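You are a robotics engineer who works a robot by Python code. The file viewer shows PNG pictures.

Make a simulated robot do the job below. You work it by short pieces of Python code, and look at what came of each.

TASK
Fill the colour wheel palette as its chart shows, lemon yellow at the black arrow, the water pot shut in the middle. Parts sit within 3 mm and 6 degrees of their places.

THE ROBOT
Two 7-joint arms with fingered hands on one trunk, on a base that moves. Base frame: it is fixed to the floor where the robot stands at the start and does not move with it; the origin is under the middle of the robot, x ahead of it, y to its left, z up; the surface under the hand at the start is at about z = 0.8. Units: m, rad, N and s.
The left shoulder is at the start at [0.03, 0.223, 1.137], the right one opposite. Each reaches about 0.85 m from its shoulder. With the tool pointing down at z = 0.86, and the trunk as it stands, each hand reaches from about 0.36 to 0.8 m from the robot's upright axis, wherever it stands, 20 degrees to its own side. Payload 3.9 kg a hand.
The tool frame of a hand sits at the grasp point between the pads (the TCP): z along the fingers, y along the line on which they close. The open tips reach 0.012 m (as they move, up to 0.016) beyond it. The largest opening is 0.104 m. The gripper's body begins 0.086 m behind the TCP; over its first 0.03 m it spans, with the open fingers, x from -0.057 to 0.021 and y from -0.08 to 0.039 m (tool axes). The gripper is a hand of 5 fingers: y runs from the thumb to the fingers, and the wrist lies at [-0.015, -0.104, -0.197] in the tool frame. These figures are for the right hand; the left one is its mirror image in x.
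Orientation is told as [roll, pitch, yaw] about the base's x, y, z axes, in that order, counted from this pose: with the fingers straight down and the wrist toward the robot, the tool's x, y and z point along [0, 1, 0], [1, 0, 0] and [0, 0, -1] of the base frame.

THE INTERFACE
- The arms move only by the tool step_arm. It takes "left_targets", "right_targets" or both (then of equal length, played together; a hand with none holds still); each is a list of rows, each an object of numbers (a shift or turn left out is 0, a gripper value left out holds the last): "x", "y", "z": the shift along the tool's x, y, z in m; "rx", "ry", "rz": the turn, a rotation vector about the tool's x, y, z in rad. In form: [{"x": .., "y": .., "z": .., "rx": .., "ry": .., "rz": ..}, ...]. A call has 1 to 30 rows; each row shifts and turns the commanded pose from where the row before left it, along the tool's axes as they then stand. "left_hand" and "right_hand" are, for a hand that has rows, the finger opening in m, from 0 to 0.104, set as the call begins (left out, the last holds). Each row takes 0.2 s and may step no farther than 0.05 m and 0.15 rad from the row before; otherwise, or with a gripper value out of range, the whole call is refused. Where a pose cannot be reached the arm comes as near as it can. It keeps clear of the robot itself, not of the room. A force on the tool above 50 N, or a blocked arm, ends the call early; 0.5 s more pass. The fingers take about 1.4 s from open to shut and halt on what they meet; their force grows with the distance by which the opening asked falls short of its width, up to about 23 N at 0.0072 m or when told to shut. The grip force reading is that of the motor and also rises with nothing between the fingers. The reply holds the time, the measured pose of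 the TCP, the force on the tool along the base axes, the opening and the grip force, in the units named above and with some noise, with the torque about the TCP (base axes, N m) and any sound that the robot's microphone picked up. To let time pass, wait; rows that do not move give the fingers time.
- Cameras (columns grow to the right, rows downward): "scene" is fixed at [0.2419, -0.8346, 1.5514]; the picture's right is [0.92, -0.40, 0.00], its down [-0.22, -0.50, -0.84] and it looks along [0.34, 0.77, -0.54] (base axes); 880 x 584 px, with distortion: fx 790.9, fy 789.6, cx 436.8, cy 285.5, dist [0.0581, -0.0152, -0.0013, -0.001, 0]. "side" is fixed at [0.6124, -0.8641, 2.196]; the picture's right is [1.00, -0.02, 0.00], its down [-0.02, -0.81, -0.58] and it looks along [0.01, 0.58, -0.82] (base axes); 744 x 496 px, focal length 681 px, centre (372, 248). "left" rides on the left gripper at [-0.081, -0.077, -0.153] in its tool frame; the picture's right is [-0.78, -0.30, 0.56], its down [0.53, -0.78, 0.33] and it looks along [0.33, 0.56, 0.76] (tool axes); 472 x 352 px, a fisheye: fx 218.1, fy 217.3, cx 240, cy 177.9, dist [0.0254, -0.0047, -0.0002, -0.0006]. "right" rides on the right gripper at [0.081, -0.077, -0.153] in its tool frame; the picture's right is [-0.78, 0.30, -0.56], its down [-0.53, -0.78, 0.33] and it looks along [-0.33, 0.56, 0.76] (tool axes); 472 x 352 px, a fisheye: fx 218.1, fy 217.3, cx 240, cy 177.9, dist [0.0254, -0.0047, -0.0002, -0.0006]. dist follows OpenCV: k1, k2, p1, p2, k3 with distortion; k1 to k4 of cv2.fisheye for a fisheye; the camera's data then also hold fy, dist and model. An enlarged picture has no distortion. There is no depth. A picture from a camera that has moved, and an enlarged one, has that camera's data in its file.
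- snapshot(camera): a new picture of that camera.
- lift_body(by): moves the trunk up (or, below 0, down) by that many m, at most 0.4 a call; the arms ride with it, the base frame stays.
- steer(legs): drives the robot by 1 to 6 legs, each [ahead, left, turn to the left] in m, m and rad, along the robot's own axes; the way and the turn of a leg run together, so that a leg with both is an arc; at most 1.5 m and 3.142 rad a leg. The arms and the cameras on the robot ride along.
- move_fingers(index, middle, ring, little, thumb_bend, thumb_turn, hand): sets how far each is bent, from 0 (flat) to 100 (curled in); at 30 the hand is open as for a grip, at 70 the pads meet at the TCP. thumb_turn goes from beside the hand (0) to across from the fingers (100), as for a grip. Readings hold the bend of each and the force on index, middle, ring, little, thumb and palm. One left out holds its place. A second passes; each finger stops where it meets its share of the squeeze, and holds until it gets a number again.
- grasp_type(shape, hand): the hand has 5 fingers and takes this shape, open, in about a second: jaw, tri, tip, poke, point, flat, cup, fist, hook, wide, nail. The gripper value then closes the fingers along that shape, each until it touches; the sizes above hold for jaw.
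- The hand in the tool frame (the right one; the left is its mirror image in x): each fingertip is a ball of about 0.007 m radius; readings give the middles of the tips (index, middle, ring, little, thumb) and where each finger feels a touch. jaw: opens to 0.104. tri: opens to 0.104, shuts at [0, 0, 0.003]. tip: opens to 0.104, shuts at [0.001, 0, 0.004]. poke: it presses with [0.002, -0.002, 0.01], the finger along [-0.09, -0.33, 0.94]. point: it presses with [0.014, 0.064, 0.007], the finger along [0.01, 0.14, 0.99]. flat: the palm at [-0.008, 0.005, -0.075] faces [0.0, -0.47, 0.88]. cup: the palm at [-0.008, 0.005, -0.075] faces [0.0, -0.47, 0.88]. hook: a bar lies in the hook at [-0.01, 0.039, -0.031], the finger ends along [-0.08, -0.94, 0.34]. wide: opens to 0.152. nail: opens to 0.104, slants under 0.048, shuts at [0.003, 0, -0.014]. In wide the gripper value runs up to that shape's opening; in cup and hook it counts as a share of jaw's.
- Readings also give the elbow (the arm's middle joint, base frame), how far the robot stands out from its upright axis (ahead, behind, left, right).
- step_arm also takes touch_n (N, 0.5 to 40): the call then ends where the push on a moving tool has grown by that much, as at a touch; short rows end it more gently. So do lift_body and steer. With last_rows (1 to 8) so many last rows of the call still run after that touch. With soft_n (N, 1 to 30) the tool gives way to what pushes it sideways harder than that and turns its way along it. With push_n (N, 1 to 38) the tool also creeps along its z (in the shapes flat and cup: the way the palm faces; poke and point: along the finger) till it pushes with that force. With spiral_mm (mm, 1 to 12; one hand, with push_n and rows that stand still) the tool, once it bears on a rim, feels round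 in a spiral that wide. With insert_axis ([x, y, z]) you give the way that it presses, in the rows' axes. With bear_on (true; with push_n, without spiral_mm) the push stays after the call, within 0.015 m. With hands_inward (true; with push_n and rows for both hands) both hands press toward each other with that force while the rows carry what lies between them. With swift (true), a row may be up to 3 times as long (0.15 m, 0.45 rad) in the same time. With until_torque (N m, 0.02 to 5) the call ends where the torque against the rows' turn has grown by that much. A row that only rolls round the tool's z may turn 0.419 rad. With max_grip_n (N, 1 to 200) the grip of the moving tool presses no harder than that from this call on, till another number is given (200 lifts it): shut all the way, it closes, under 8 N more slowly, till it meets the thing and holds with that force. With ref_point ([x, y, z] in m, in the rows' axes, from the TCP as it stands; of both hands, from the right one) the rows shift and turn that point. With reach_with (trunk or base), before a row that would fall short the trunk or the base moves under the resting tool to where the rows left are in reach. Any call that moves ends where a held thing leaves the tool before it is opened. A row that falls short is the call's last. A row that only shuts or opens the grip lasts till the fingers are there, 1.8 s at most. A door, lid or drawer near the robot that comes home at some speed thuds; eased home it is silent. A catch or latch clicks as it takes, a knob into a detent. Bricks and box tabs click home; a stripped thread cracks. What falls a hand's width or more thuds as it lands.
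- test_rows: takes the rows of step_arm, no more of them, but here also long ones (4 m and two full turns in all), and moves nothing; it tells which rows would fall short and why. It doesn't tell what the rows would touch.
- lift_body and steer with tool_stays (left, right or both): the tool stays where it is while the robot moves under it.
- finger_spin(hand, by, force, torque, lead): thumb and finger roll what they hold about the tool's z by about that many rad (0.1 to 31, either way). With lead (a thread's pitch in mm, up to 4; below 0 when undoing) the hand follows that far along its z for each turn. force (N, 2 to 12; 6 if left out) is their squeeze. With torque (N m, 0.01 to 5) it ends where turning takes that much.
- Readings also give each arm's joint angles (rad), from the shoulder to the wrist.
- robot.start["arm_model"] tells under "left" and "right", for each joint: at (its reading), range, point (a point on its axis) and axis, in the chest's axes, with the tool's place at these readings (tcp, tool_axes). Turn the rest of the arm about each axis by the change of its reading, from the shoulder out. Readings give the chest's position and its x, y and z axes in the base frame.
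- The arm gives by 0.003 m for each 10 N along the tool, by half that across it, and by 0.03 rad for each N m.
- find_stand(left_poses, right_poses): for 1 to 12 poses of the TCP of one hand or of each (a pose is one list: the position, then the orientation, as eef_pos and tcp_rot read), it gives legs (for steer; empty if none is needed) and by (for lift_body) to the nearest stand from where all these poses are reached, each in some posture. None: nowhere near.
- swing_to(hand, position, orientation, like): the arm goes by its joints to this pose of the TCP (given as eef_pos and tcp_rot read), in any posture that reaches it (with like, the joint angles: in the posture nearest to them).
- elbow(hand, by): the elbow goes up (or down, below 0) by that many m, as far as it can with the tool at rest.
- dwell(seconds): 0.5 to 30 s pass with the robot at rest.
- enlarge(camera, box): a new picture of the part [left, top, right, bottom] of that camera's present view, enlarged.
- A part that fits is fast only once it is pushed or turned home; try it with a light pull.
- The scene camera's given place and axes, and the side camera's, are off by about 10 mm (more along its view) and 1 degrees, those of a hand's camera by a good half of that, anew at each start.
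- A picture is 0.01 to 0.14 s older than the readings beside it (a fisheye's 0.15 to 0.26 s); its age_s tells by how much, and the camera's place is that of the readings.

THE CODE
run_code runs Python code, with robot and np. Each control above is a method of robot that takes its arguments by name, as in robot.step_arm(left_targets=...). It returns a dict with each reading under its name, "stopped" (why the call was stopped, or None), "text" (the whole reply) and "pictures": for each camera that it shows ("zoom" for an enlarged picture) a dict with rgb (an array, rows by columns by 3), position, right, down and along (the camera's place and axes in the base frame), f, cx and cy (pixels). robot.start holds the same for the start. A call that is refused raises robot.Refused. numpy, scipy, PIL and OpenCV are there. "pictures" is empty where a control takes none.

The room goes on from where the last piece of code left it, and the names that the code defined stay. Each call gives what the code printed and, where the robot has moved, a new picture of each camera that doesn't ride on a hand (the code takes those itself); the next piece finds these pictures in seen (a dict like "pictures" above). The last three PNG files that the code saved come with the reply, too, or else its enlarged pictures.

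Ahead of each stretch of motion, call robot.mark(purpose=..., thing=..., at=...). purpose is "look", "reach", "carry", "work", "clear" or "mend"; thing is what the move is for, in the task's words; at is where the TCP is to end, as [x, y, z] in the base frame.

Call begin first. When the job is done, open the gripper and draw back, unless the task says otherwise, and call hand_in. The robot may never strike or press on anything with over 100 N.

Request:
begin()

```text
The code runs in /workdir/runs/start0.
time_s: 0.0
left_eef_pos: [0.5606, 0.2236, 0.9981]
left_tcp_rot: [0.002, 0.002, 0.001]
left_ft_force: [-0.3, -0.1, -0.4]
left_torque: [0.0, 0.01, 0.04]
left_grip_width: 0.1035
left_gripper_force: 0.1
left_shape: jaw
left_bend: [30.0, 30.0, 30.0, 30.0, 30.0, 97.0]
left_finger forces: [0.0, 0.1, 0.1, 0.0, 0.0, 0.0]
left_fingertips: [[-0.0062, 0.0582, 0.0038], [0.0105, 0.0594, 0.0034], [0.0285, 0.0596, -0.0004], [0.0426, 0.0569, -0.0188], [0.0006, -0.0594, 0.0022]]
left_joint angles: [0.937, 0.038, 0.016, 1.775, 0.038, -1.997, -0.009]
left_elbow: [0.2906, 0.2385, 0.9399]
right_eef_pos: [0.4989, -0.1802, 1.0295]
right_tcp_rot: [0.002, 0.003, -0.003]
right_ft_force: [-0.6, 0.2, -0.1]
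right_torque: [-0.04, 0.01, -0.01]
right_grip_width: 0.1038
right_gripper_force: 0.1
right_shape: jaw
right_bend: [30.0, 30.0, 30.0, 30.0, 30.0, 97.0]
right_finger forces: [0.0, 0.0, 0.1, 0.2, 0.0, 0.1]
right_fingertips: [[0.0057, 0.0586, 0.0031], [-0.0102, 0.0586, 0.0046], [-0.0284, 0.059, 0.0005], [-0.0434, 0.0567, -0.0191], [-0.0001, -0.0591, 0.0018]]
right_joint angles: [1.41, 0.763, -0.969, 1.993, -2.147, 1.73, -2.15]
right_elbow: [0.2759, -0.4356, 1.0905]
trunk travel left (down, up): [-0.254, 0.137]
robot x, y, heading: [-0.0025, 0.001, -0.0]
stands out: [0.637, 0.391, 0.286, 0.514]
chest position: [-0.009, -0.0012, 1.1388]
chest axes: [[0.9975, 0.0, -0.071], [0.0, 1.0, 0.0005], [0.071, -0.0005, 0.9975]]
at 0 s; pictures: scene, side
```

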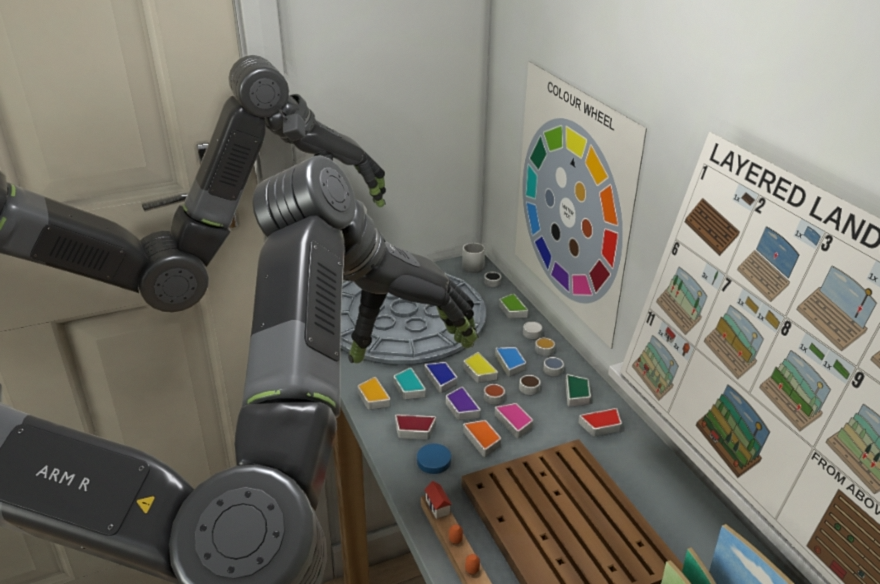

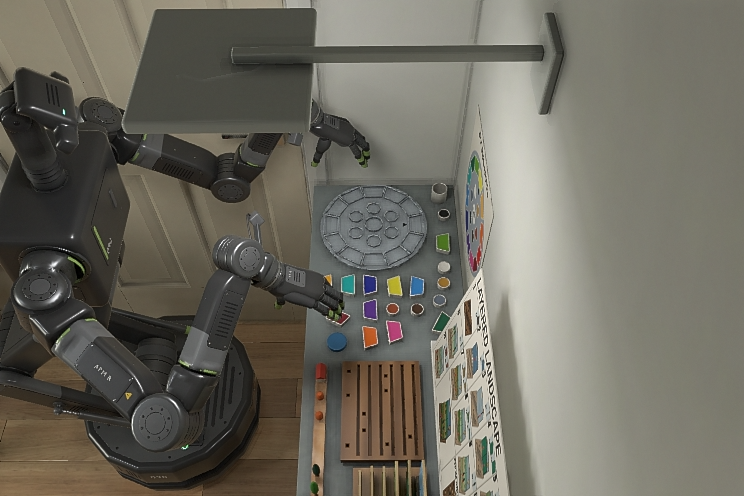

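```python
from PIL import Image
import cv2, json
print(robot.start.keys())
print({k:(v if k!='rgb' else v.shape) for k,v in robot.start['pictures']['scene'].items()})
print({k:(v if k!='rgb' else v.shape) for k,v in robot.start['pictures']['side'].items()})
print(robot.start['arm_model'])
def save(p,name,scale=1):
    im=Image.fromarray(np.asarray(p['rgb'] if isinstance(p,dict) else p).astype(np.uint8))
    if scale!=1: im=im.resize((int(im.width*scale),int(im.height*scale)),Image.LANCZOS)
    im.save(name)
r=robot.enlarge(camera='scene',box=[490,55,690,345]); Zc=r['pictures']['zoom']; save(Zc,'chart.png')
print({k:(v if k!='rgb' else v.shape) for k,v in Zc.items()})
print(r['text'])
r=robot.enlarge(camera='side',box=[305,170,475,280]); Z1=r['pictures']['zoom']; save(Z1,'pal.png')
r=robot.enlarge(camera='side',box=[305,255,475,365]); Z2=r['pictures']['zoom']; save(Z2,'pans.png')
```

```text
dict_keys(['stopped', 'text', 'time_s', 'left_eef_pos', 'left_tcp_rot', 'left_ft_force', 'left_torque', 'left_grip_width', 'left_gripper_force', 'left_shape', 'left_bend', 'left_finger forces', 'left_fingertips', 'left_joint angles', 'left_elbow', 'right_eef_pos', 'right_tcp_rot', 'right_ft_force', 'right_torque', 'right_grip_width', 'right_gripper_force', 'right_shape', 'right_bend', 'right_finger forces', 'right_fingertips', 'right_joint angles', 'right_elbow', 'trunk travel left (down, up)', 'robot x, y, heading', 'stands out', 'chest position', 'chest axes', 'pictures', 'arm_model'])
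{'position': array([ 0.2419, -0.8346,  1.5514]), 'right': array([ 0.9156, -0.4022,  0.    ]), 'down': array([-0.2176, -0.4953, -0.841 ]), 'along': array([ 0.3383,  0.77  , -0.541 ]), 'f': 790.9, 'cx': 436.8, 'cy': 285.5, 'fy': 789.6, 'dist': array([ 0.0581, -0.0152, -0.0013, -0.001 ,  0.    ]), 'model': 'radial', 'age_s': 0.041, 'rgb': (584, 880, 3)}
{'position': array([ 0.6124, -0.8641,  2.196 ]), 'right': array([ 0.9997, -0.024 ,  0.    ]), 'down': array([-0.0196, -0.815 , -0.5791]), 'along': array([ 0.0139,  0.579 , -0.8152]), 'f': 681.4, 'cx': 372.0, 'cy': 248.0, 'age_s': 0.04, 'rgb': (496, 744, 3)}
{'left': {'at': [0.93637, 0.03892, 0.01641, 1.775, 0.03752, -1.99613, -0.00908], 'range': [[-1.15192, 2.96706], [-0.40143, 2.56563], [-2.56563, 2.56563], [0.03491, 2.51327], [-2.86234, 2.86234], [-2.00713, 2.00713], [-3.00197, 3.00197]], 'point': [[0.0379, 0.1542, 0.0004], [0.0379, 0.2237, 0.0004], [0.1171, 0.2275, -0.0577], [0.3137, 0.2366, -0.177], [0.372, 0.2383, -0.0973], [0.4574, 0.2401, 0.0898], [0.4935, 0.2401, 0.0484]], 'axis': [[0.0, -1.0, 0.0005], [0.5912, 0.0004, 0.8065], [-0.8059, -0.0385, 0.5908], [0.041, -0.9991, -0.0092], [-0.4149, -0.0087, -0.9098], [0.0069, -1.0, 0.0064], [-0.6576, 0.0003, 0.7534]], 'slides': [False, False, False, False, False, False, False], 'tcp': [0.5757, 0.225, -0.0994], 'tool_axes': [[-0.0001, 1.0, -0.0005], [0.9974, 0.0001, 0.0718], [0.0718, -0.0005, -0.9974]]}, 'right': {'at': [1.40988, 0.76236, -0.96866, 1.99282, -2.14693, 1.73049, -2.14937], 'range': [[-1.15192, 2.96706], [-0.40143, 2.56563], [-2.56563, 2.56563], [0.03491, 2.51327], [-2.86234, 2.86234], [-2.00713, 2.00713], [-3.00197, 3.00197]], 'point': [[0.0379, -0.1529, 0.0006], [0.0379, -0.2224, 0.0006], [0.1081, -0.2903, -0.0106], [0.2848, -0.4368, -0.0274], [0.3324, -0.3645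, 0.0203], [0.3946, -0.1945, 0.1178], [0.4307, -0.1945, 0.0764]], 'axis': [[0.0, -1.0, 0.0005], [-0.1585, -0.0005, -0.9874], [0.714, -0.6907, -0.1142], [-0.2556, -0.4091, 0.8759], [0.3021, 0.8269, 0.4744], [-0.6309, 0.5465, -0.5508], [0.6575, -0.0003, -0.7534]], 'slides': [False, False, False, False, False, False, False], 'tcp': [0.5129, -0.1795, -0.0715], 'tool_axes': [[-0.0002, 1.0, -0.0005], [0.9974, 0.0002, 0.0717], [0.0717, -0.0005, -0.9974]]}}
{'position': array([ 0.2419, -0.8346,  1.5514]), 'right': array([ 0.9156, -0.4022,  0.    ]), 'down': array([-0.2176, -0.4953, -0.841 ]), 'along': array([ 0.3383,  0.77  , -0.541 ]), 'f': 1587.5, 'cx': 133.8, 'cy': 460.5, 'age_s': 0.041, 'rgb': (580, 880, 3)}
2.01 times; it has an f, cx and cy of its own
at 0 s; pictures: chart.png, pal.png, pans.png
```

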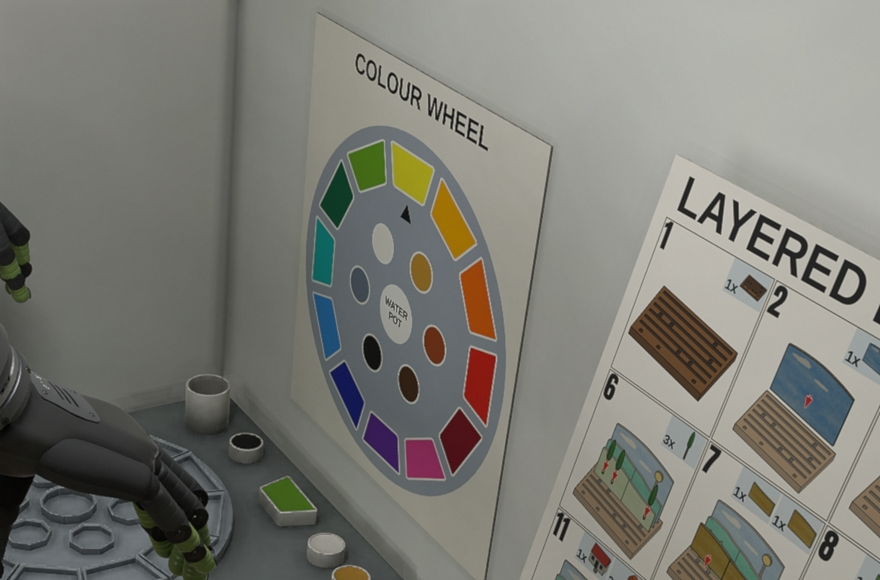

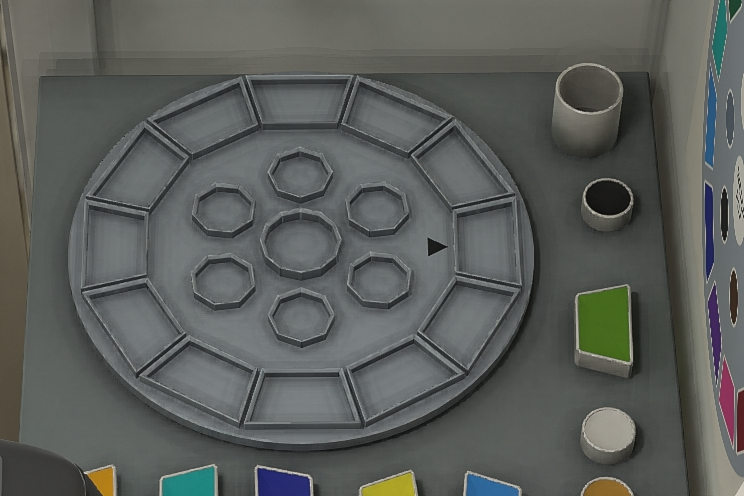

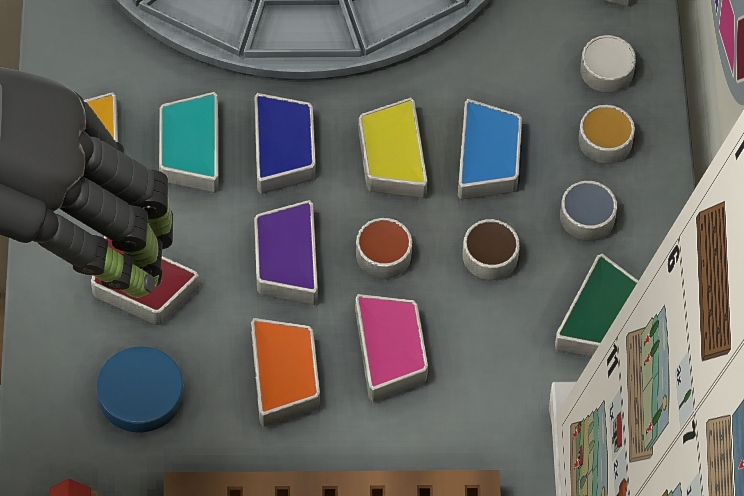

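```python
r=robot.snapshot(camera='left'); L0=r['pictures']['left']; save(L0,'L0.png',2)
r=robot.snapshot(camera='right'); R0=r['pictures']['right']; save(R0,'R0.png',2)
print({k:(v if k!='rgb' else v.shape) for k,v in R0.items()})
print({k:(v if k!='rgb' else v.shape) for k,v in L0.items()})
r=robot.enlarge(camera='scene',box=[340,300,640,500]); Z3=r['pictures']['zoom']; save(Z3,'pans_scene.png')
```

```text
{'position': array([ 0.423 , -0.0996,  1.1838]), 'right': array([ 0.297 , -0.7768,  0.5553]), 'down': array([-0.7772, -0.5345, -0.332 ]), 'along': array([ 0.5547, -0.3329, -0.7625]), 'f': 218.1, 'cx': 240.0, 'cy': 177.9, 'fy': 217.3, 'dist': array([ 0.0254, -0.0047, -0.0002, -0.0006]), 'model': 'fisheye', 'age_s': 0.17, 'rgb': (352, 472, 3)}
{'position': array([0.4846, 0.1415, 1.1514]), 'right': array([-0.2966, -0.7753, -0.5576]), 'down': array([-0.7757,  0.5361, -0.3329]), 'along': array([ 0.557 ,  0.3339, -0.7604]), 'f': 218.1, 'cx': 240.0, 'cy': 177.9, 'fy': 217.3, 'dist': array([ 0.0254, -0.0047, -0.0002, -0.0006]), 'model': 'fisheye', 'age_s': 0.18, 'rgb': (352, 472, 3)}
at 0 s; pictures: L0.png, R0.png, pans_scene.png
```

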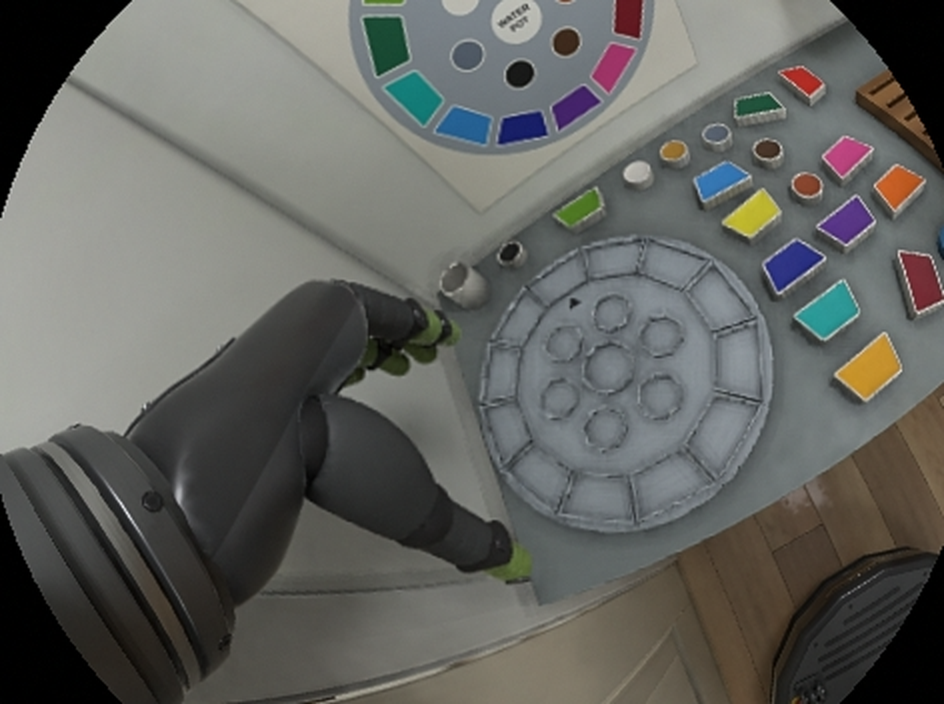

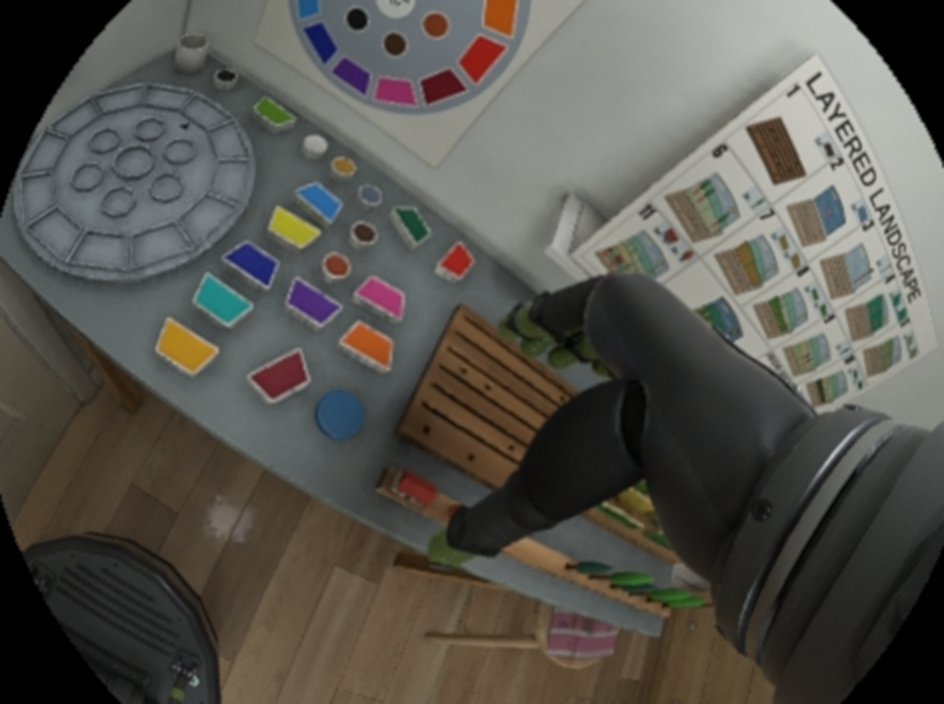

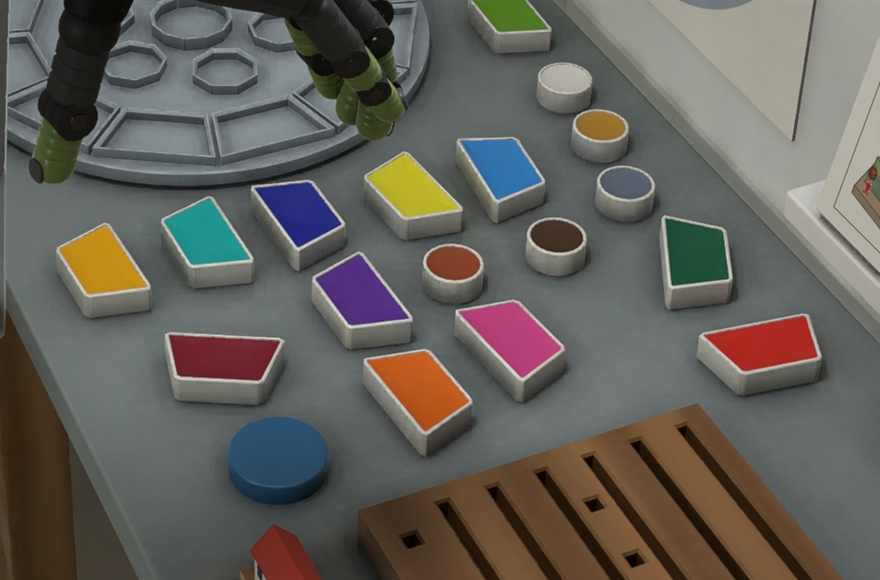

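```python
from scipy.spatial.transform import Rotation as Rot
from scipy.optimize import least_squares
np.set_printoptions(precision=4,suppress=True,linewidth=160)
def camR(p):
    R=np.array([p['right'],p['down'],p['along']],float)
    u,s,vt=np.linalg.svd(R); return u@vt   # world->cam
def proj(p,X,R=None,C=None):
    X=np.atleast_2d(X).astype(float)
    R=camR(p) if R is None else R; C=np.array(p['position'],float) if C is None else C
    Y=(X-C)@R.T
    fx=p['f']; fy=p.get('fy',fx); m=p.get('model',None)
    if m=='fisheye':
        r=np.hypot(Y[:,0],Y[:,1]); th=np.arctan2(r,Y[:,2]); k=p['dist']
        td=th*(1+k[0]*th**2+k[1]*th**4+k[2]*th**6+k[3]*th**8)
        x=Y[:,0]/np.maximum(r,1e-12)*td; y=Y[:,1]/np.maximum(r,1e-12)*td
    else:
        x=Y[:,0]/Y[:,2]; y=Y[:,1]/Y[:,2]
        if m=='radial':
            k1,k2,p1,p2,k3=p['dist']; r2=x*x+y*y; s=1+k1*r2+k2*r2**2+k3*r2**3
            x,y=x*s+2*p1*x*y+p2*(r2+2*x*x), y*s+p1*(r2+2*y*y)+2*p2*x*y
    return np.stack([fx*x+p['cx'],fy*y+p['cy']],1)
def raycam(p,uv):
    uv=np.atleast_2d(uv).astype(float); fx=p['f']; fy=p.get('fy',fx); m=p.get('model',None)
    x=(uv[:,0]-p['cx'])/fx; y=(uv[:,1]-p['cy'])/fy
    if m=='fisheye':
        td=np.hypot(x,y); th=td.copy(); k=p['dist']
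        for _ in range(20): th=td/(1+k[0]*th**2+k[1]*th**4+k[2]*th**6+k[3]*th**8)
        d=np.stack([x/np.maximum(td,1e-12)*np.sin(th),y/np.maximum(td,1e-12)*np.sin(th),np.cos(th)],1)
    else:
        if m=='radial':
            q=cv2.undistortPoints(np.stack([x,y],1)[:,None,:],np.eye(3),np.array(p['dist'],float))[:,0]; x,y=q[:,0],q[:,1]
        d=np.stack([x,y,np.ones_like(x)],1)
    return d/np.linalg.norm(d,axis=1,keepdims=True)
def ray(p,uv): return raycam(p,uv)@camR(p)
def onplane(p,uv,z):
    d=ray(p,uv); C=np.array(p['position'],float); return C+d*((z-C[2])/d[:,2])[:,None]
def tri(obs):
    A=np.zeros((3,3)); b=np.zeros(3)
    for p,uv in obs:
        d=ray(p,uv)[0]; M=np.eye(3)-np.outer(d,d); A+=M; b+=M@np.array(p['position'])
    return np.linalg.solve(A,b)
SC=robot.start['pictures']['scene']; SD=robot.start['pictures']['side']
pts={ # L0(x2), R0(x2), scene
'lgreen':((581,207),(273,111),(512,303)),'white':((637,171),(315,143),(532,327)),'ochre':((674,150),(343,165),(545,344)),'grey':((716,134),(370,193),(553,363)),
'brown':((767,149),(363,232),(529,381)),'sienna':((807,185),(337,264),(494,390)),'lblue':((722,181),(320,199),(511,357)),'lemon':((753,212),(294,226),(480,365)),
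'dblue':((794,265),(252,262),(441,373)),'teal':((827,309),(222,298),(409,381)),'amber':((869,366),(186,345),(373,390)),'purple':((847,221),(314,300),(463,400)),
'pink':((848,156),(380,295),(513,415)),'orange':((899,186),(368,344),(482,434)),'crimson':((921,282),(280,375),(415,423)),'dgreen':((759,104),(410,224),(578,387)),
'red':((802,81),(455,261),(601,418)),'black':((510,251),(226,75),(492,276)),'pot':((456,277),(193,42),(473,249))}
rough={}
for k,(a,b,c) in pts.items():
    X=tri([(L0,np.array(a)/2),(R0,np.array(b)/2),(SC,c)]); X2=tri([(L0,np.array(a)/2),(R0,np.array(b)/2)]); rough[k]=X
    print(k,X,X2,proj(SD,X)[0].round(1))
print('pal',tri([(L0,np.array((609,368))/2),(R0,np.array((134,161))/2),(Z1,(301,240))]))
print('lid',tri([(R0,np.array((340,414))/2),(Z2,(140,382)),(Z3,(278,452))]))
```

```text
lgreen [0.806  0.1132 0.8182] [0.8396 0.1184 0.7925] [440.5 247.1]
white [0.804  0.0431 0.8158] [0.8325 0.0429 0.7945] [442.  271.2]
ochre [ 0.8007 -0.0026  0.8146] [ 0.8253 -0.0052  0.7969] [442.2 287.4]
grey [ 0.7871 -0.0495  0.815 ] [ 0.8111 -0.0548  0.7969] [438.  304.4]
brown [ 0.7337 -0.0722  0.8147] [ 0.7528 -0.0781  0.7988] [415.9 313.4]
sienna [ 0.6779 -0.0705  0.8142] [ 0.6937 -0.0762  0.7988] [391.9 313.4]
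lblue [ 0.7359 -0.0118  0.8142] [ 0.7544 -0.0148  0.7984] [415.3 291.4]
lemon [ 0.6867 -0.0101  0.8137] [ 0.7043 -0.0134  0.7972] [394.6 291.3]
dblue [ 0.6253 -0.0029  0.8117] [ 0.6367 -0.0052  0.8001] [368.8 289.7]
teal [ 0.5777 -0.0007  0.8098] [ 0.5892 -0.0037  0.796 ] [348.8 289.7]
amber [ 0.5225 -0.      0.8091] [ 0.5312 -0.003   0.7962] [325.7 290.1]
purple [ 0.6283 -0.0725  0.813 ] [ 0.6415 -0.0783  0.7976] [370.7 314.8]
pink [ 0.6767 -0.1271  0.8147] [ 0.6886 -0.1326  0.8049] [392.4 334.9]
orange [ 0.6226 -0.142   0.8122] [ 0.6327 -0.1478  0.8028] [368.9 341.7]
crimson [ 0.5485 -0.0862  0.8095] [ 0.5558 -0.0905  0.7998] [336.4 321.4]
dgreen [ 0.7881 -0.1121  0.8151] [ 0.8036 -0.1176  0.804 ] [440.7 327.9]
red [ 0.7833 -0.1796  0.8136] [ 0.8034 -0.1903  0.7979] [441.  354.9]
black [0.814  0.2014 0.8191] [0.8545 0.2164 0.7876] [440.8 218.7]
pot [0.8042 0.2591 0.8458] [0.8492 0.2831 0.8121] [436.  194.7]
pal [0.6442 0.1786 0.8194]
lid [ 0.5464 -0.1493  0.8165]
at 0 s; pictures: none, as the robot has not moved
```

```python
def zoom(cam,base,X,half):
    uv=proj(base,X)[0]; H,W=base['rgb'].shape[:2]
    hw=half; hh=half*H/W
    l,t=uv[0]-hw,uv[1]-hh
    l=min(max(l,0),W-2*hw); t=min(max(t,0),H-2*hh)
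    r=robot.enlarge(camera=cam,box=[int(round(l)),int(round(t)),int(round(l+2*hw)),int(round(t+2*hh))])
    return r['pictures']['zoom'],r['text']
import time
t0=time.time()
zs,tx=zoom('right',R0,rough['purple'],40); print(tx,{k:(v if k!='rgb' else v.shape) for k,v in zs.items()}); save(zs,'a.png',2)
zs,tx=zoom('left',L0,rough['purple'],40); print(tx,{k:(v if k!='rgb' else v.shape) for k,v in zs.items()}); save(zs,'b.png',2)
zs,tx=zoom('side',SD,rough['purple'],62); print(tx,{k:(v if k!='rgb' else v.shape) for k,v in zs.items()}); save(zs,'c.png',1.5)
print(time.time()-t0)
```

```text
4.79 times; it has an f, cx and cy of its own {'position': array([ 0.423 , -0.0996,  1.1838]), 'right': array([ 0.297 , -0.7768,  0.5553]), 'down': array([-0.7772, -0.5345, -0.332 ]), 'along': array([ 0.5547, -0.3329, -0.7625]), 'f': 1043.8, 'cx': 704.8, 'cy': 384.9, 'age_s': 0.17, 'rgb': (472, 472, 3)}
2.06 times; it has an f, cx and cy of its own {'position': array([0.4846, 0.1415, 1.1514]), 'right': array([-0.2966, -0.7753, -0.5576]), 'down': array([-0.7757,  0.5361, -0.3329]), 'along': array([ 0.557 ,  0.3339, -0.7604]), 'f': 450.0, 'cx': -358.7, 'cy': 462.0, 'age_s': 0.18, 'rgb': (472, 472, 3)}
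5.98 times; it has an f, cx and cy of its own {'position': array([ 0.6124, -0.8641,  2.196 ]), 'right': array([ 0.9997, -0.024 ,  0.    ]), 'down': array([-0.0196, -0.815 , -0.5791]), 'along': array([ 0.0139,  0.579 , -0.8152]), 'f': 4071.8, 'cx': 378.0, 'cy': -149.4, 'age_s': 0.04, 'rgb': (496, 744, 3)}
4.19145941734314
at 0 s; pictures: a.png, b.png, c.png
```

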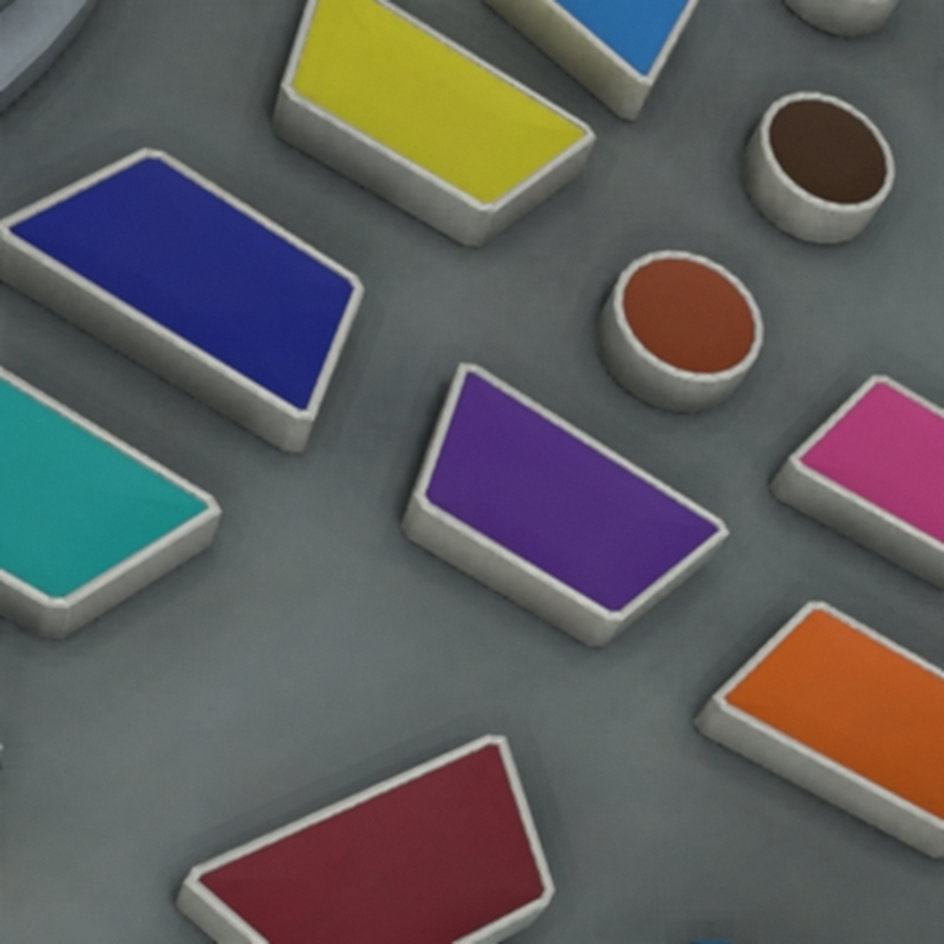

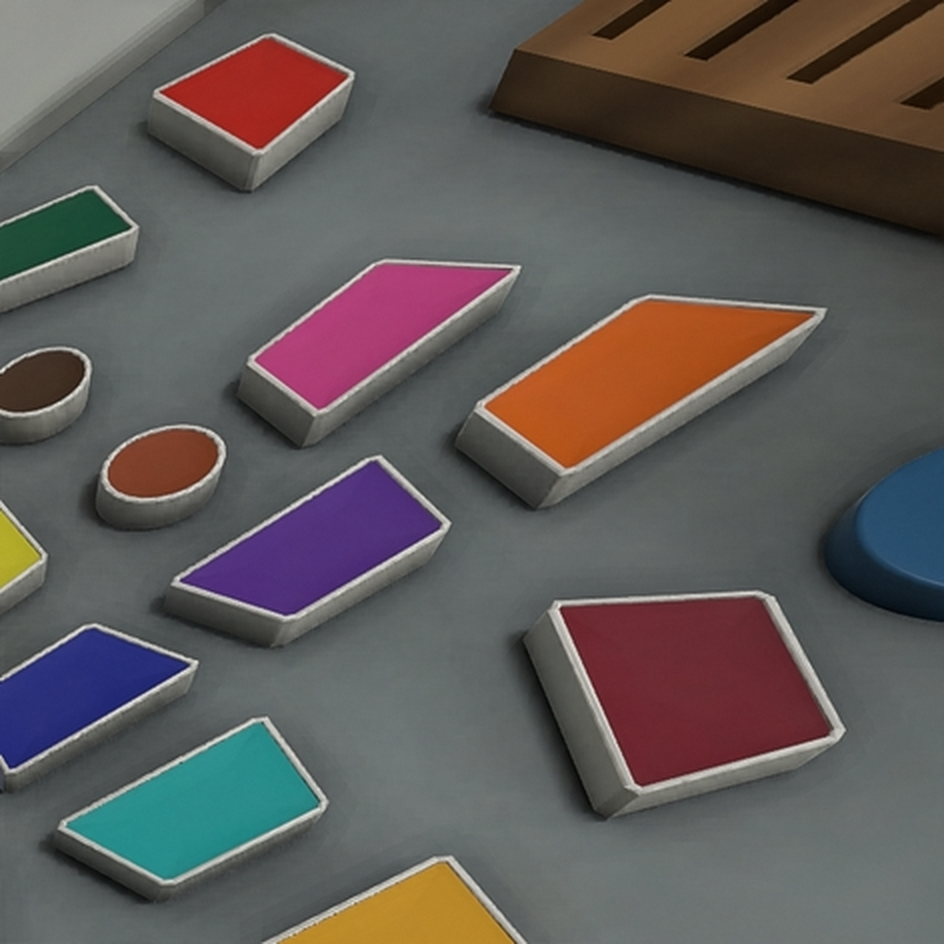

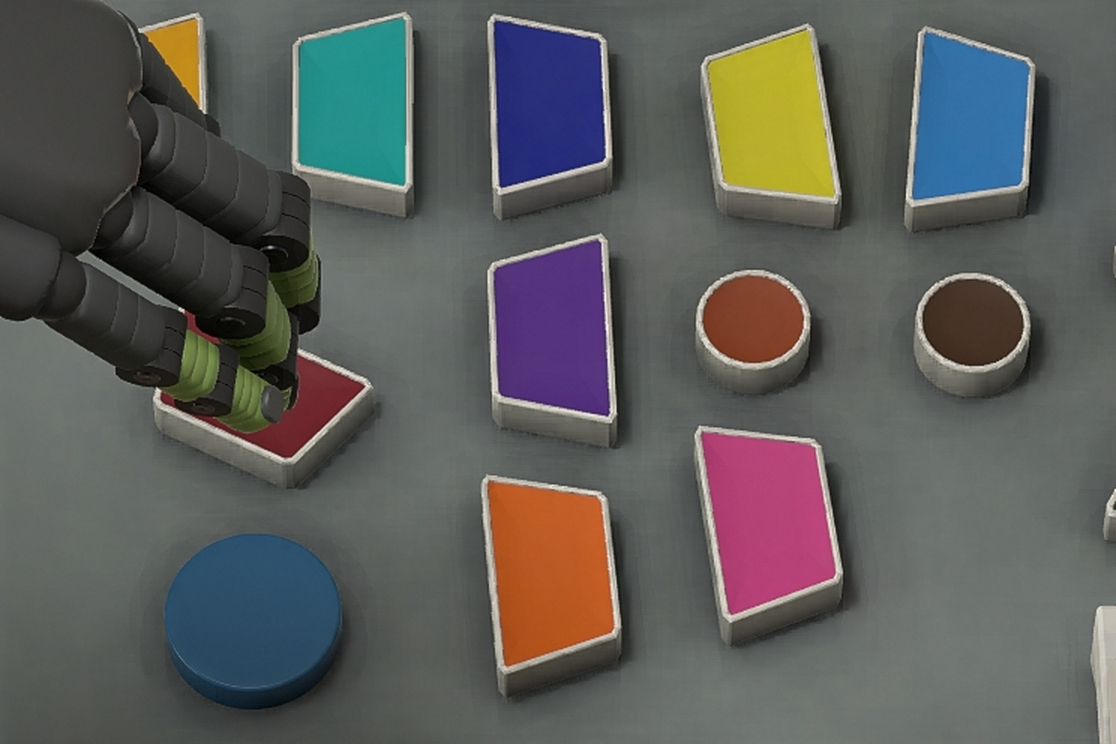

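```python
from scipy import ndimage as ndi
TR=['lemon','amber','orange','red','crimson','pink','purple','dblue','lblue','teal','dgreen','lgreen']
RD=['ochre','sienna','brown','black','grey','white']
def seg(p,uv,thr=None):
    im=cv2.GaussianBlur(p['rgb'].astype(np.uint8),(0,0),0.8)
    lab=cv2.cvtColor(im.astype(np.float32)/255,cv2.COLOR_RGB2LAB)
    u,v=int(round(uv[0])),int(round(uv[1])); H,W=lab.shape[:2]
    if not(4<=u<W-4 and 4<=v<H-4): return None
    c=np.median(lab[v-3:v+4,u-3:u+4].reshape(-1,3),0)
    d=np.linalg.norm((lab-c)*[0.6,1,1],axis=2)
    rim=np.array([70,0,4]); t=thr or max(6,0.42*np.linalg.norm((c-rim)*[0.6,1,1]))
    lb,n=ndi.label(d<t); m=lb==lb[v,u]
    if lb[v,u]==0: return None
    m=ndi.binary_fill_holes(ndi.binary_opening(m,iterations=2))
    lb,n=ndi.label(m); 
    if lb[v,u]==0: return None
    m=lb==lb[v,u]
    cs,_=cv2.findContours(m.astype(np.uint8),cv2.RETR_EXTERNAL,cv2.CHAIN_APPROX_NONE)
    c=max(cs,key=len)[:,0,:].astype(float)
    if c[:,0].min()<1 or c[:,1].min()<1 or c[:,0].max()>W-2 or c[:,1].max()>H-2: return None
    return c+0.5
def quad(c):
    hull=cv2.convexHull(c.astype(np.float32))
    for e in np.linspace(0.005,0.1,40):
        q=cv2.approxPolyDP(hull,e*cv2.arcLength(hull,True),True)[:,0,:]
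        if len(q)<=4: break
    if len(q)!=4: return None,9
    for it in range(2):
        ls=[];rs=[]
        for i in range(4):
            a,b=q[i],q[(i+1)%4]; L=np.linalg.norm(b-a); t=(b-a)/L; n=np.array([-t[1],t[0]])
            s=(c-a)@t/L; dd=(c-a)@n; k=(s>0.12)&(s<0.88)&(abs(dd)<6)
            if k.sum()<5: return None,9
            m=c[k].mean(0); u,sv,vt=np.linalg.svd(c[k]-m); n=vt[1]; ls.append((n,n@m)); rs.append(np.std((c[k]-m)@n))
        q=np.array([np.linalg.solve(np.array([ls[i-1][0],ls[i][0]]),[ls[i-1][1],ls[i][1]]) for i in range(4)])
    return q,max(rs)
OBS={}
seeds={'left':{k:np.array(v[0])/2 for k,v in pts.items()},'right':{k:np.array(v[1])/2 for k,v in pts.items()},'scene':{k:np.array(v[2],float) for k,v in pts.items()}}
sideuv={'lgreen':(442.5,241.5),'white':(444,266),'ochre':(443.5,282),'grey':(439.5,299),'brown':(417,308.5),'sienna':(392.7,308),'lblue':(417,286),'lemon':(394.5,286),'dblue':(370,285),'teal':(348.3,284.5),'purple':(370.5,309.5),'pink':(394,330.5),'orange':(370,336.5),'black':(443.5,213.5)}
seeds['side']={k:np.array(v,float) for k,v in sideuv.items()}
bases={'left':L0,'right':R0,'scene':SC,'side':SD}
ZO={}
for cam in bases:
    for k in TR+RD:
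        if k not in seeds[cam]: continue
        X=onplane(bases[cam],seeds[cam][k],0.815)[0]
        half={'left':24,'right':30,'scene':73,'side':62}[cam]
        z,tx=zoom(cam,bases[cam],X,half); ZO[cam,k]=(z,proj(z,X)[0])
tiles=[]
for (cam,k),(z,uv) in ZO.items():
    c=seg(z,uv); im=z['rgb'].copy()
    if c is not None:
        if k in TR:
            q,res=quad(c)
            if q is not None: OBS[cam,k]=dict(p=z,c=c,q=q,res=res); cv2.polylines(im,[np.round(q-.5).astype(np.int32)],True,(255,0,255),1)
        else:
            e=cv2.fitEllipse(c.astype(np.float32)); OBS[cam,k]=dict(p=z,c=c,e=e); cv2.ellipse(im,e,(255,0,255),1)
    print(cam,k,None if (cam,k) not in OBS else round(OBS[cam,k].get('res',0),2),round(z['f']),end=' | ')
    u,v=np.round(uv).astype(int); im=np.pad(im,((200,200),(200,200),(0,0)))
    tiles.append(cv2.resize(im[max(v+50,0):max(v+50,0)+300,max(u+50,0):max(u+50,0)+300],(150,150),interpolation=cv2.INTER_AREA))
while len(tiles)%9: tiles.append(np.zeros((150,150,3),np.uint8))
save(np.vstack([np.hstack(tiles[i:i+9]) for i in range(0,len(tiles),9)]),'tiles.png')
```

```text
left lemon 0.28 1244 | left amber 0.27 885 | left orange 1.46 273 | left red 0.27 742 | left crimson 0.28 695 | left pink 0.29 712 | left purple 0.27 838 | left dblue 0.27 1144 | left lblue 0.28 1317 | left teal 0.26 1052 | left dgreen 0.3 981 | left lgreen 0.29 1761 | left ochre 0 1444 | left sienna 0 954 | left brown 0 1056 | left black 0 1761 | left grey 0 1233 | left white 0 1636 | right lemon 0.27 1294 | right amber 0.27 1055 | right orange 0.29 1591 | right red 0.25 1643 | right crimson 0.28 1368 | right pink 0.28 1582 | right purple 0.27 1436 | right dblue 0.27 1207 | right lblue 0.28 1330 | right teal 0.26 1146 | right dgreen 0.33 1573 | right lgreen 0.28 1024 | right ochre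 0 1343 | right sienna 0 1462 | right brown 0 1489 | right black 0 791 | right grey 0 1452 | right white 0 1225 | scene lemon 0.29 4770 | scene amber 0.29 4778 | scene orange 0.29 4773 | scene red 0.28 4778 | scene crimson 0.3 4773 | scene pink 0.29 4776 | scene purple 0.29 4770 | scene dblue 0.29 4770 | scene lblue 0.28 4776 | scene teal 0.29 4770 | scene dgreen 0.3 4778 | scene lgreen 0.29 4773 | scene ochre 0 4778 | scene sienna 0 4773 | scene brown 0 4776 | scene black 0 4773 | scene grey 0 4778 | scene white 0 4773 | side lemon 0.29 4088 | side orange 0.3 4072 | side pink 0.29 4072 | side purple 0.3 4072 | side dblue 0.3 4088 | side lblue 0.3 4088 | side teal 0.29 4072 | side lgreen 0.29 4072 | side ochre 0 4088 | side sienna 0 4088 | side brown 0 4072 | side black 0 4072 | side grey 0 4088 | side white 0 4088 |
at 0 s; pictures: tiles.png
```

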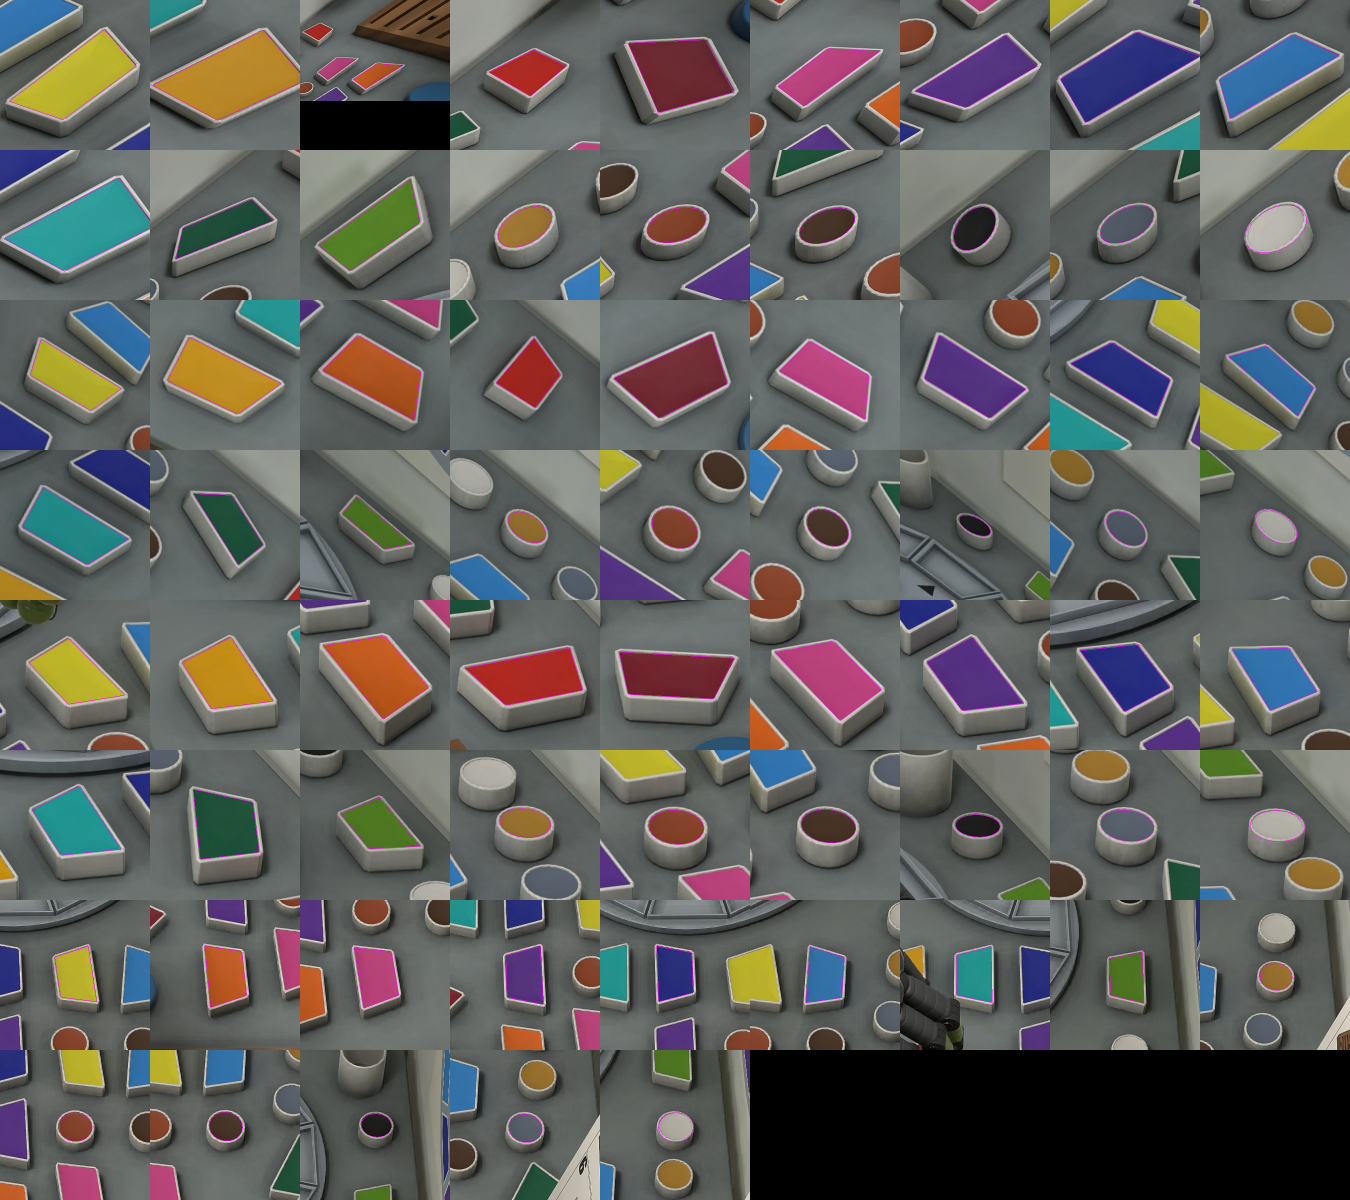

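```python
del OBS['left','orange']
for cam in bases: OBS.pop((cam,'white'),None) if cam in('right',) else None
def corrcam(p,d):
    R=camR(p); R2=Rot.from_rotvec(d[3:]).as_matrix()@R; C=np.array(p['position'],float)+d[:3]@R
    return R2,C
def fixed(p,d):
    R,C=corrcam(p,d); q=dict(p); q['position']=C; q['right'],q['down'],q['along']=R; return q
def rot2(a): return np.array([[np.cos(a),-np.sin(a)],[np.sin(a),np.cos(a)]])
def trap(x,y,a,dims):
    A,B,W=dims; P=np.array([[W/2,-A/2],[W/2,A/2],[-W/2,B/2],[-W/2,-B/2]]); return P@rot2(a).T+[x,y]
# initial pan poses from the scene camera
init={}
for k in TR:
    o=OBS['scene',k]; Q=onplane(o['p'],o['q'],0.815)[:,:2]; L=np.linalg.norm(Q-np.roll(Q,-1,0),axis=1); i=L.argmax()
    m=(Q[i]+Q[(i+1)%4])/2-Q.mean(0); init[k]=[*Q.mean(0),np.arctan2(m[1],m[0])]; print(k,np.round(init[k],4),np.roll(L,-i))
for k in RD:
    o=OBS['scene',k]; init[k]=[*onplane(o['p'],o['e'][0],0.815)[0,:2],0]
def order(o,k,pose,z=0.815):
    Q=onplane(o['p'],o['q'],z)[:,:2]; Q=Q-Q.mean(0); M=trap(0,0,pose[2],(0.057,0.042,0.028))
    return o['q'][[np.argmin(np.linalg.norm(Q-m,axis=1)) for m in M]]
for (cam,k),o in OBS.items():
    if k in TR: o['qo']=order(o,k,init[k])
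CAMS=['scene','side','left','right']
def unpack(v):
    D={c:v[6*i:6*i+6] for i,c in enumerate(CAMS)}; g=v[24:28]; P={k:v[28+3*i:31+3*i] for i,k in enumerate(TR+RD)}; return D,g,P
def resid(v):
    D,g,P=unpack(v); r=[]
    for (cam,k),o in OBS.items():
        R,C=corrcam(o['p'],D[cam]); dist=np.linalg.norm(C-[*P[k][:2],g[3]]); s=dist/o['p']['f']/0.0003
        if k in TR: X=np.c_[trap(*P[k],g[:3]),np.full(4,g[3])]; r.append((proj(o['p'],X,R,C)-o['qo']).ravel()*s)
        else: r.append((proj(o['p'],[*P[k][:2],g[3]],R,C)[0]-o['e'][0])*s)
    for c in CAMS:
        sp,sr=(0.008,0.012) if c in('scene','side') else (0.004,0.007)
        r.append(D[c]/np.array([sp,sp,sp*1.5,sr,sr,sr]))
    r.append([P[k][2] for k in RD])
    return np.concatenate(r)
v0=np.r_[np.zeros(24),0.057,0.042,0.028,0.815,np.concatenate([init[k] for k in TR+RD])]
s=least_squares(resid,v0,loss='soft_l1',f_scale=2,x_scale=0.01); D,g,P=unpack(s.x)
cov=np.linalg.inv(s.jac.T@s.jac); sd=np.sqrt(np.diag(cov))
print('rms',np.sqrt(np.mean(s.fun**2)),'g',g,sd[24:28])
for i,c in enumerate(CAMS): print(c,D[c],sd[6*i:6*i+6])
for i,k in enumerate(TR+RD): print(k,P[k][:2],np.degrees(P[k][2]).round(1),sd[28+3*i:31+3*i])
```

```text
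lemon [ 0.672  -0.0121  0.0875] [0.0519 0.0286 0.0371 0.0286]
amber [ 0.5072 -0.0037  0.0344] [0.0518 0.0289 0.0369 0.0288]
orange [ 0.6131 -0.1445 -3.073 ] [0.052  0.0286 0.0373 0.0285]
red [ 0.7741 -0.1849  1.4326] [0.0519 0.028  0.0375 0.0282]
crimson [ 0.5362 -0.0903  1.0833] [0.0525 0.0279 0.0381 0.0279]
pink [ 0.6686 -0.1311 -3.0386] [0.0521 0.0287 0.0375 0.0285]
purple [ 0.6137 -0.0749  0.0218] [0.0517 0.0286 0.037  0.0285]
dblue [ 0.6142 -0.0058 -3.1299] [0.0515 0.0286 0.0369 0.0285]
lblue [ 0.7255 -0.0143  3.0212] [0.0516 0.0288 0.0369 0.0286]
teal [ 0.5619 -0.0044 -0.0062] [0.052  0.029  0.037  0.0289]
dgreen [ 0.7797 -0.1147  2.6398] [0.0514 0.0289 0.0366 0.0288]
lgreen [ 0.7955  0.1122 -0.0641] [0.0512 0.0284 0.0365 0.0283]
rms 0.6230628915643469 g [0.0522 0.0376 0.0277 0.8183] [0.0004 0.0003 0.0002 0.0051]
scene [-0.0022 -0.0013  0.0073 -0.0052 -0.013  -0.0012] [0.0042 0.0037 0.0067 0.0009 0.0033 0.0022]
side [ 0.0067 -0.0002  0.0025  0.0057  0.0034 -0.0045] [0.005  0.0044 0.0097 0.0021 0.0029 0.0034]
left [ 0.0061 -0.0034 -0.0037 -0.003   0.005  -0.0007] [0.0034 0.0033 0.0043 0.0024 0.0018 0.003 ]
right [-0.0042 -0.0017 -0.0083 -0.0034 -0.0003  0.0017] [0.0033 0.003  0.0039 0.0025 0.0018 0.003 ]
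lemon [ 0.6872 -0.0094] 4.8 [0.0039 0.0034 0.0047]
amber [ 0.5224 -0.0005] 1.8 [0.0034 0.0033 0.0044]
orange [ 0.6265 -0.1414] -176.3 [0.0036 0.0032 0.0052]
red [ 0.7875 -0.1827] 81.0 [0.0043 0.0035 0.0045]
crimson [ 0.5503 -0.0868] 61.4 [0.0034 0.0032 0.0044]
pink [ 0.6823 -0.1281] -174.4 [0.0038 0.0033 0.0045]
purple [ 0.628 -0.072] 0.9 [0.0036 0.0033 0.0045]
dblue [ 0.6294 -0.0027] -179.5 [0.0037 0.0034 0.0046]
lblue [ 0.7409 -0.0116] 173.0 [0.0041 0.0035 0.0048]
teal [ 0.5769 -0.0013] -0.4 [0.0035 0.0033 0.0045]
dgreen [ 0.7943 -0.1124] 151.1 [0.0044 0.0034 0.0051]
lgreen [0.8131 0.115 ] -3.7 [0.0046 0.0039 0.0049]
ochre [ 0.8049 -0.0027] -0.0 [0.0045 0.0036 1.    ]
sienna [ 0.6802 -0.0707] -0.0 [0.0038 0.0033 1.    ]
brown [ 0.7371 -0.0733] 0.0 [0.0041 0.0034 1.    ]
black [0.8231 0.2046] -0.0 [0.0048 0.0043 1.    ]
grey [ 0.7909 -0.0508] -0.0 [0.0044 0.0035 1.    ]
white [0.8095 0.0428] 0.0 [0.0045 0.0037 1.    ]
at 0 s; pictures: none, as the robot has not moved
```

```python
def F(p,cam): return fixed(p,D[cam])
PZ={}
c0=np.array([0.644,0.178,0.81])
PZ['side'],_=zoom('side',SD,c0,62)
PZ['left'],_=zoom('left',L0,c0+[0.01,0,-0.02],75)
PZ['scene'],_=zoom('scene',SC,c0+[0.03,0,0],85)
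save(PZ['side'],'a.png',2); save(PZ['left'],'b.png',2.5); save(PZ['scene'],'c.png',1.6)
```

```text
at 0 s; pictures: a.png, b.png, c.png
```

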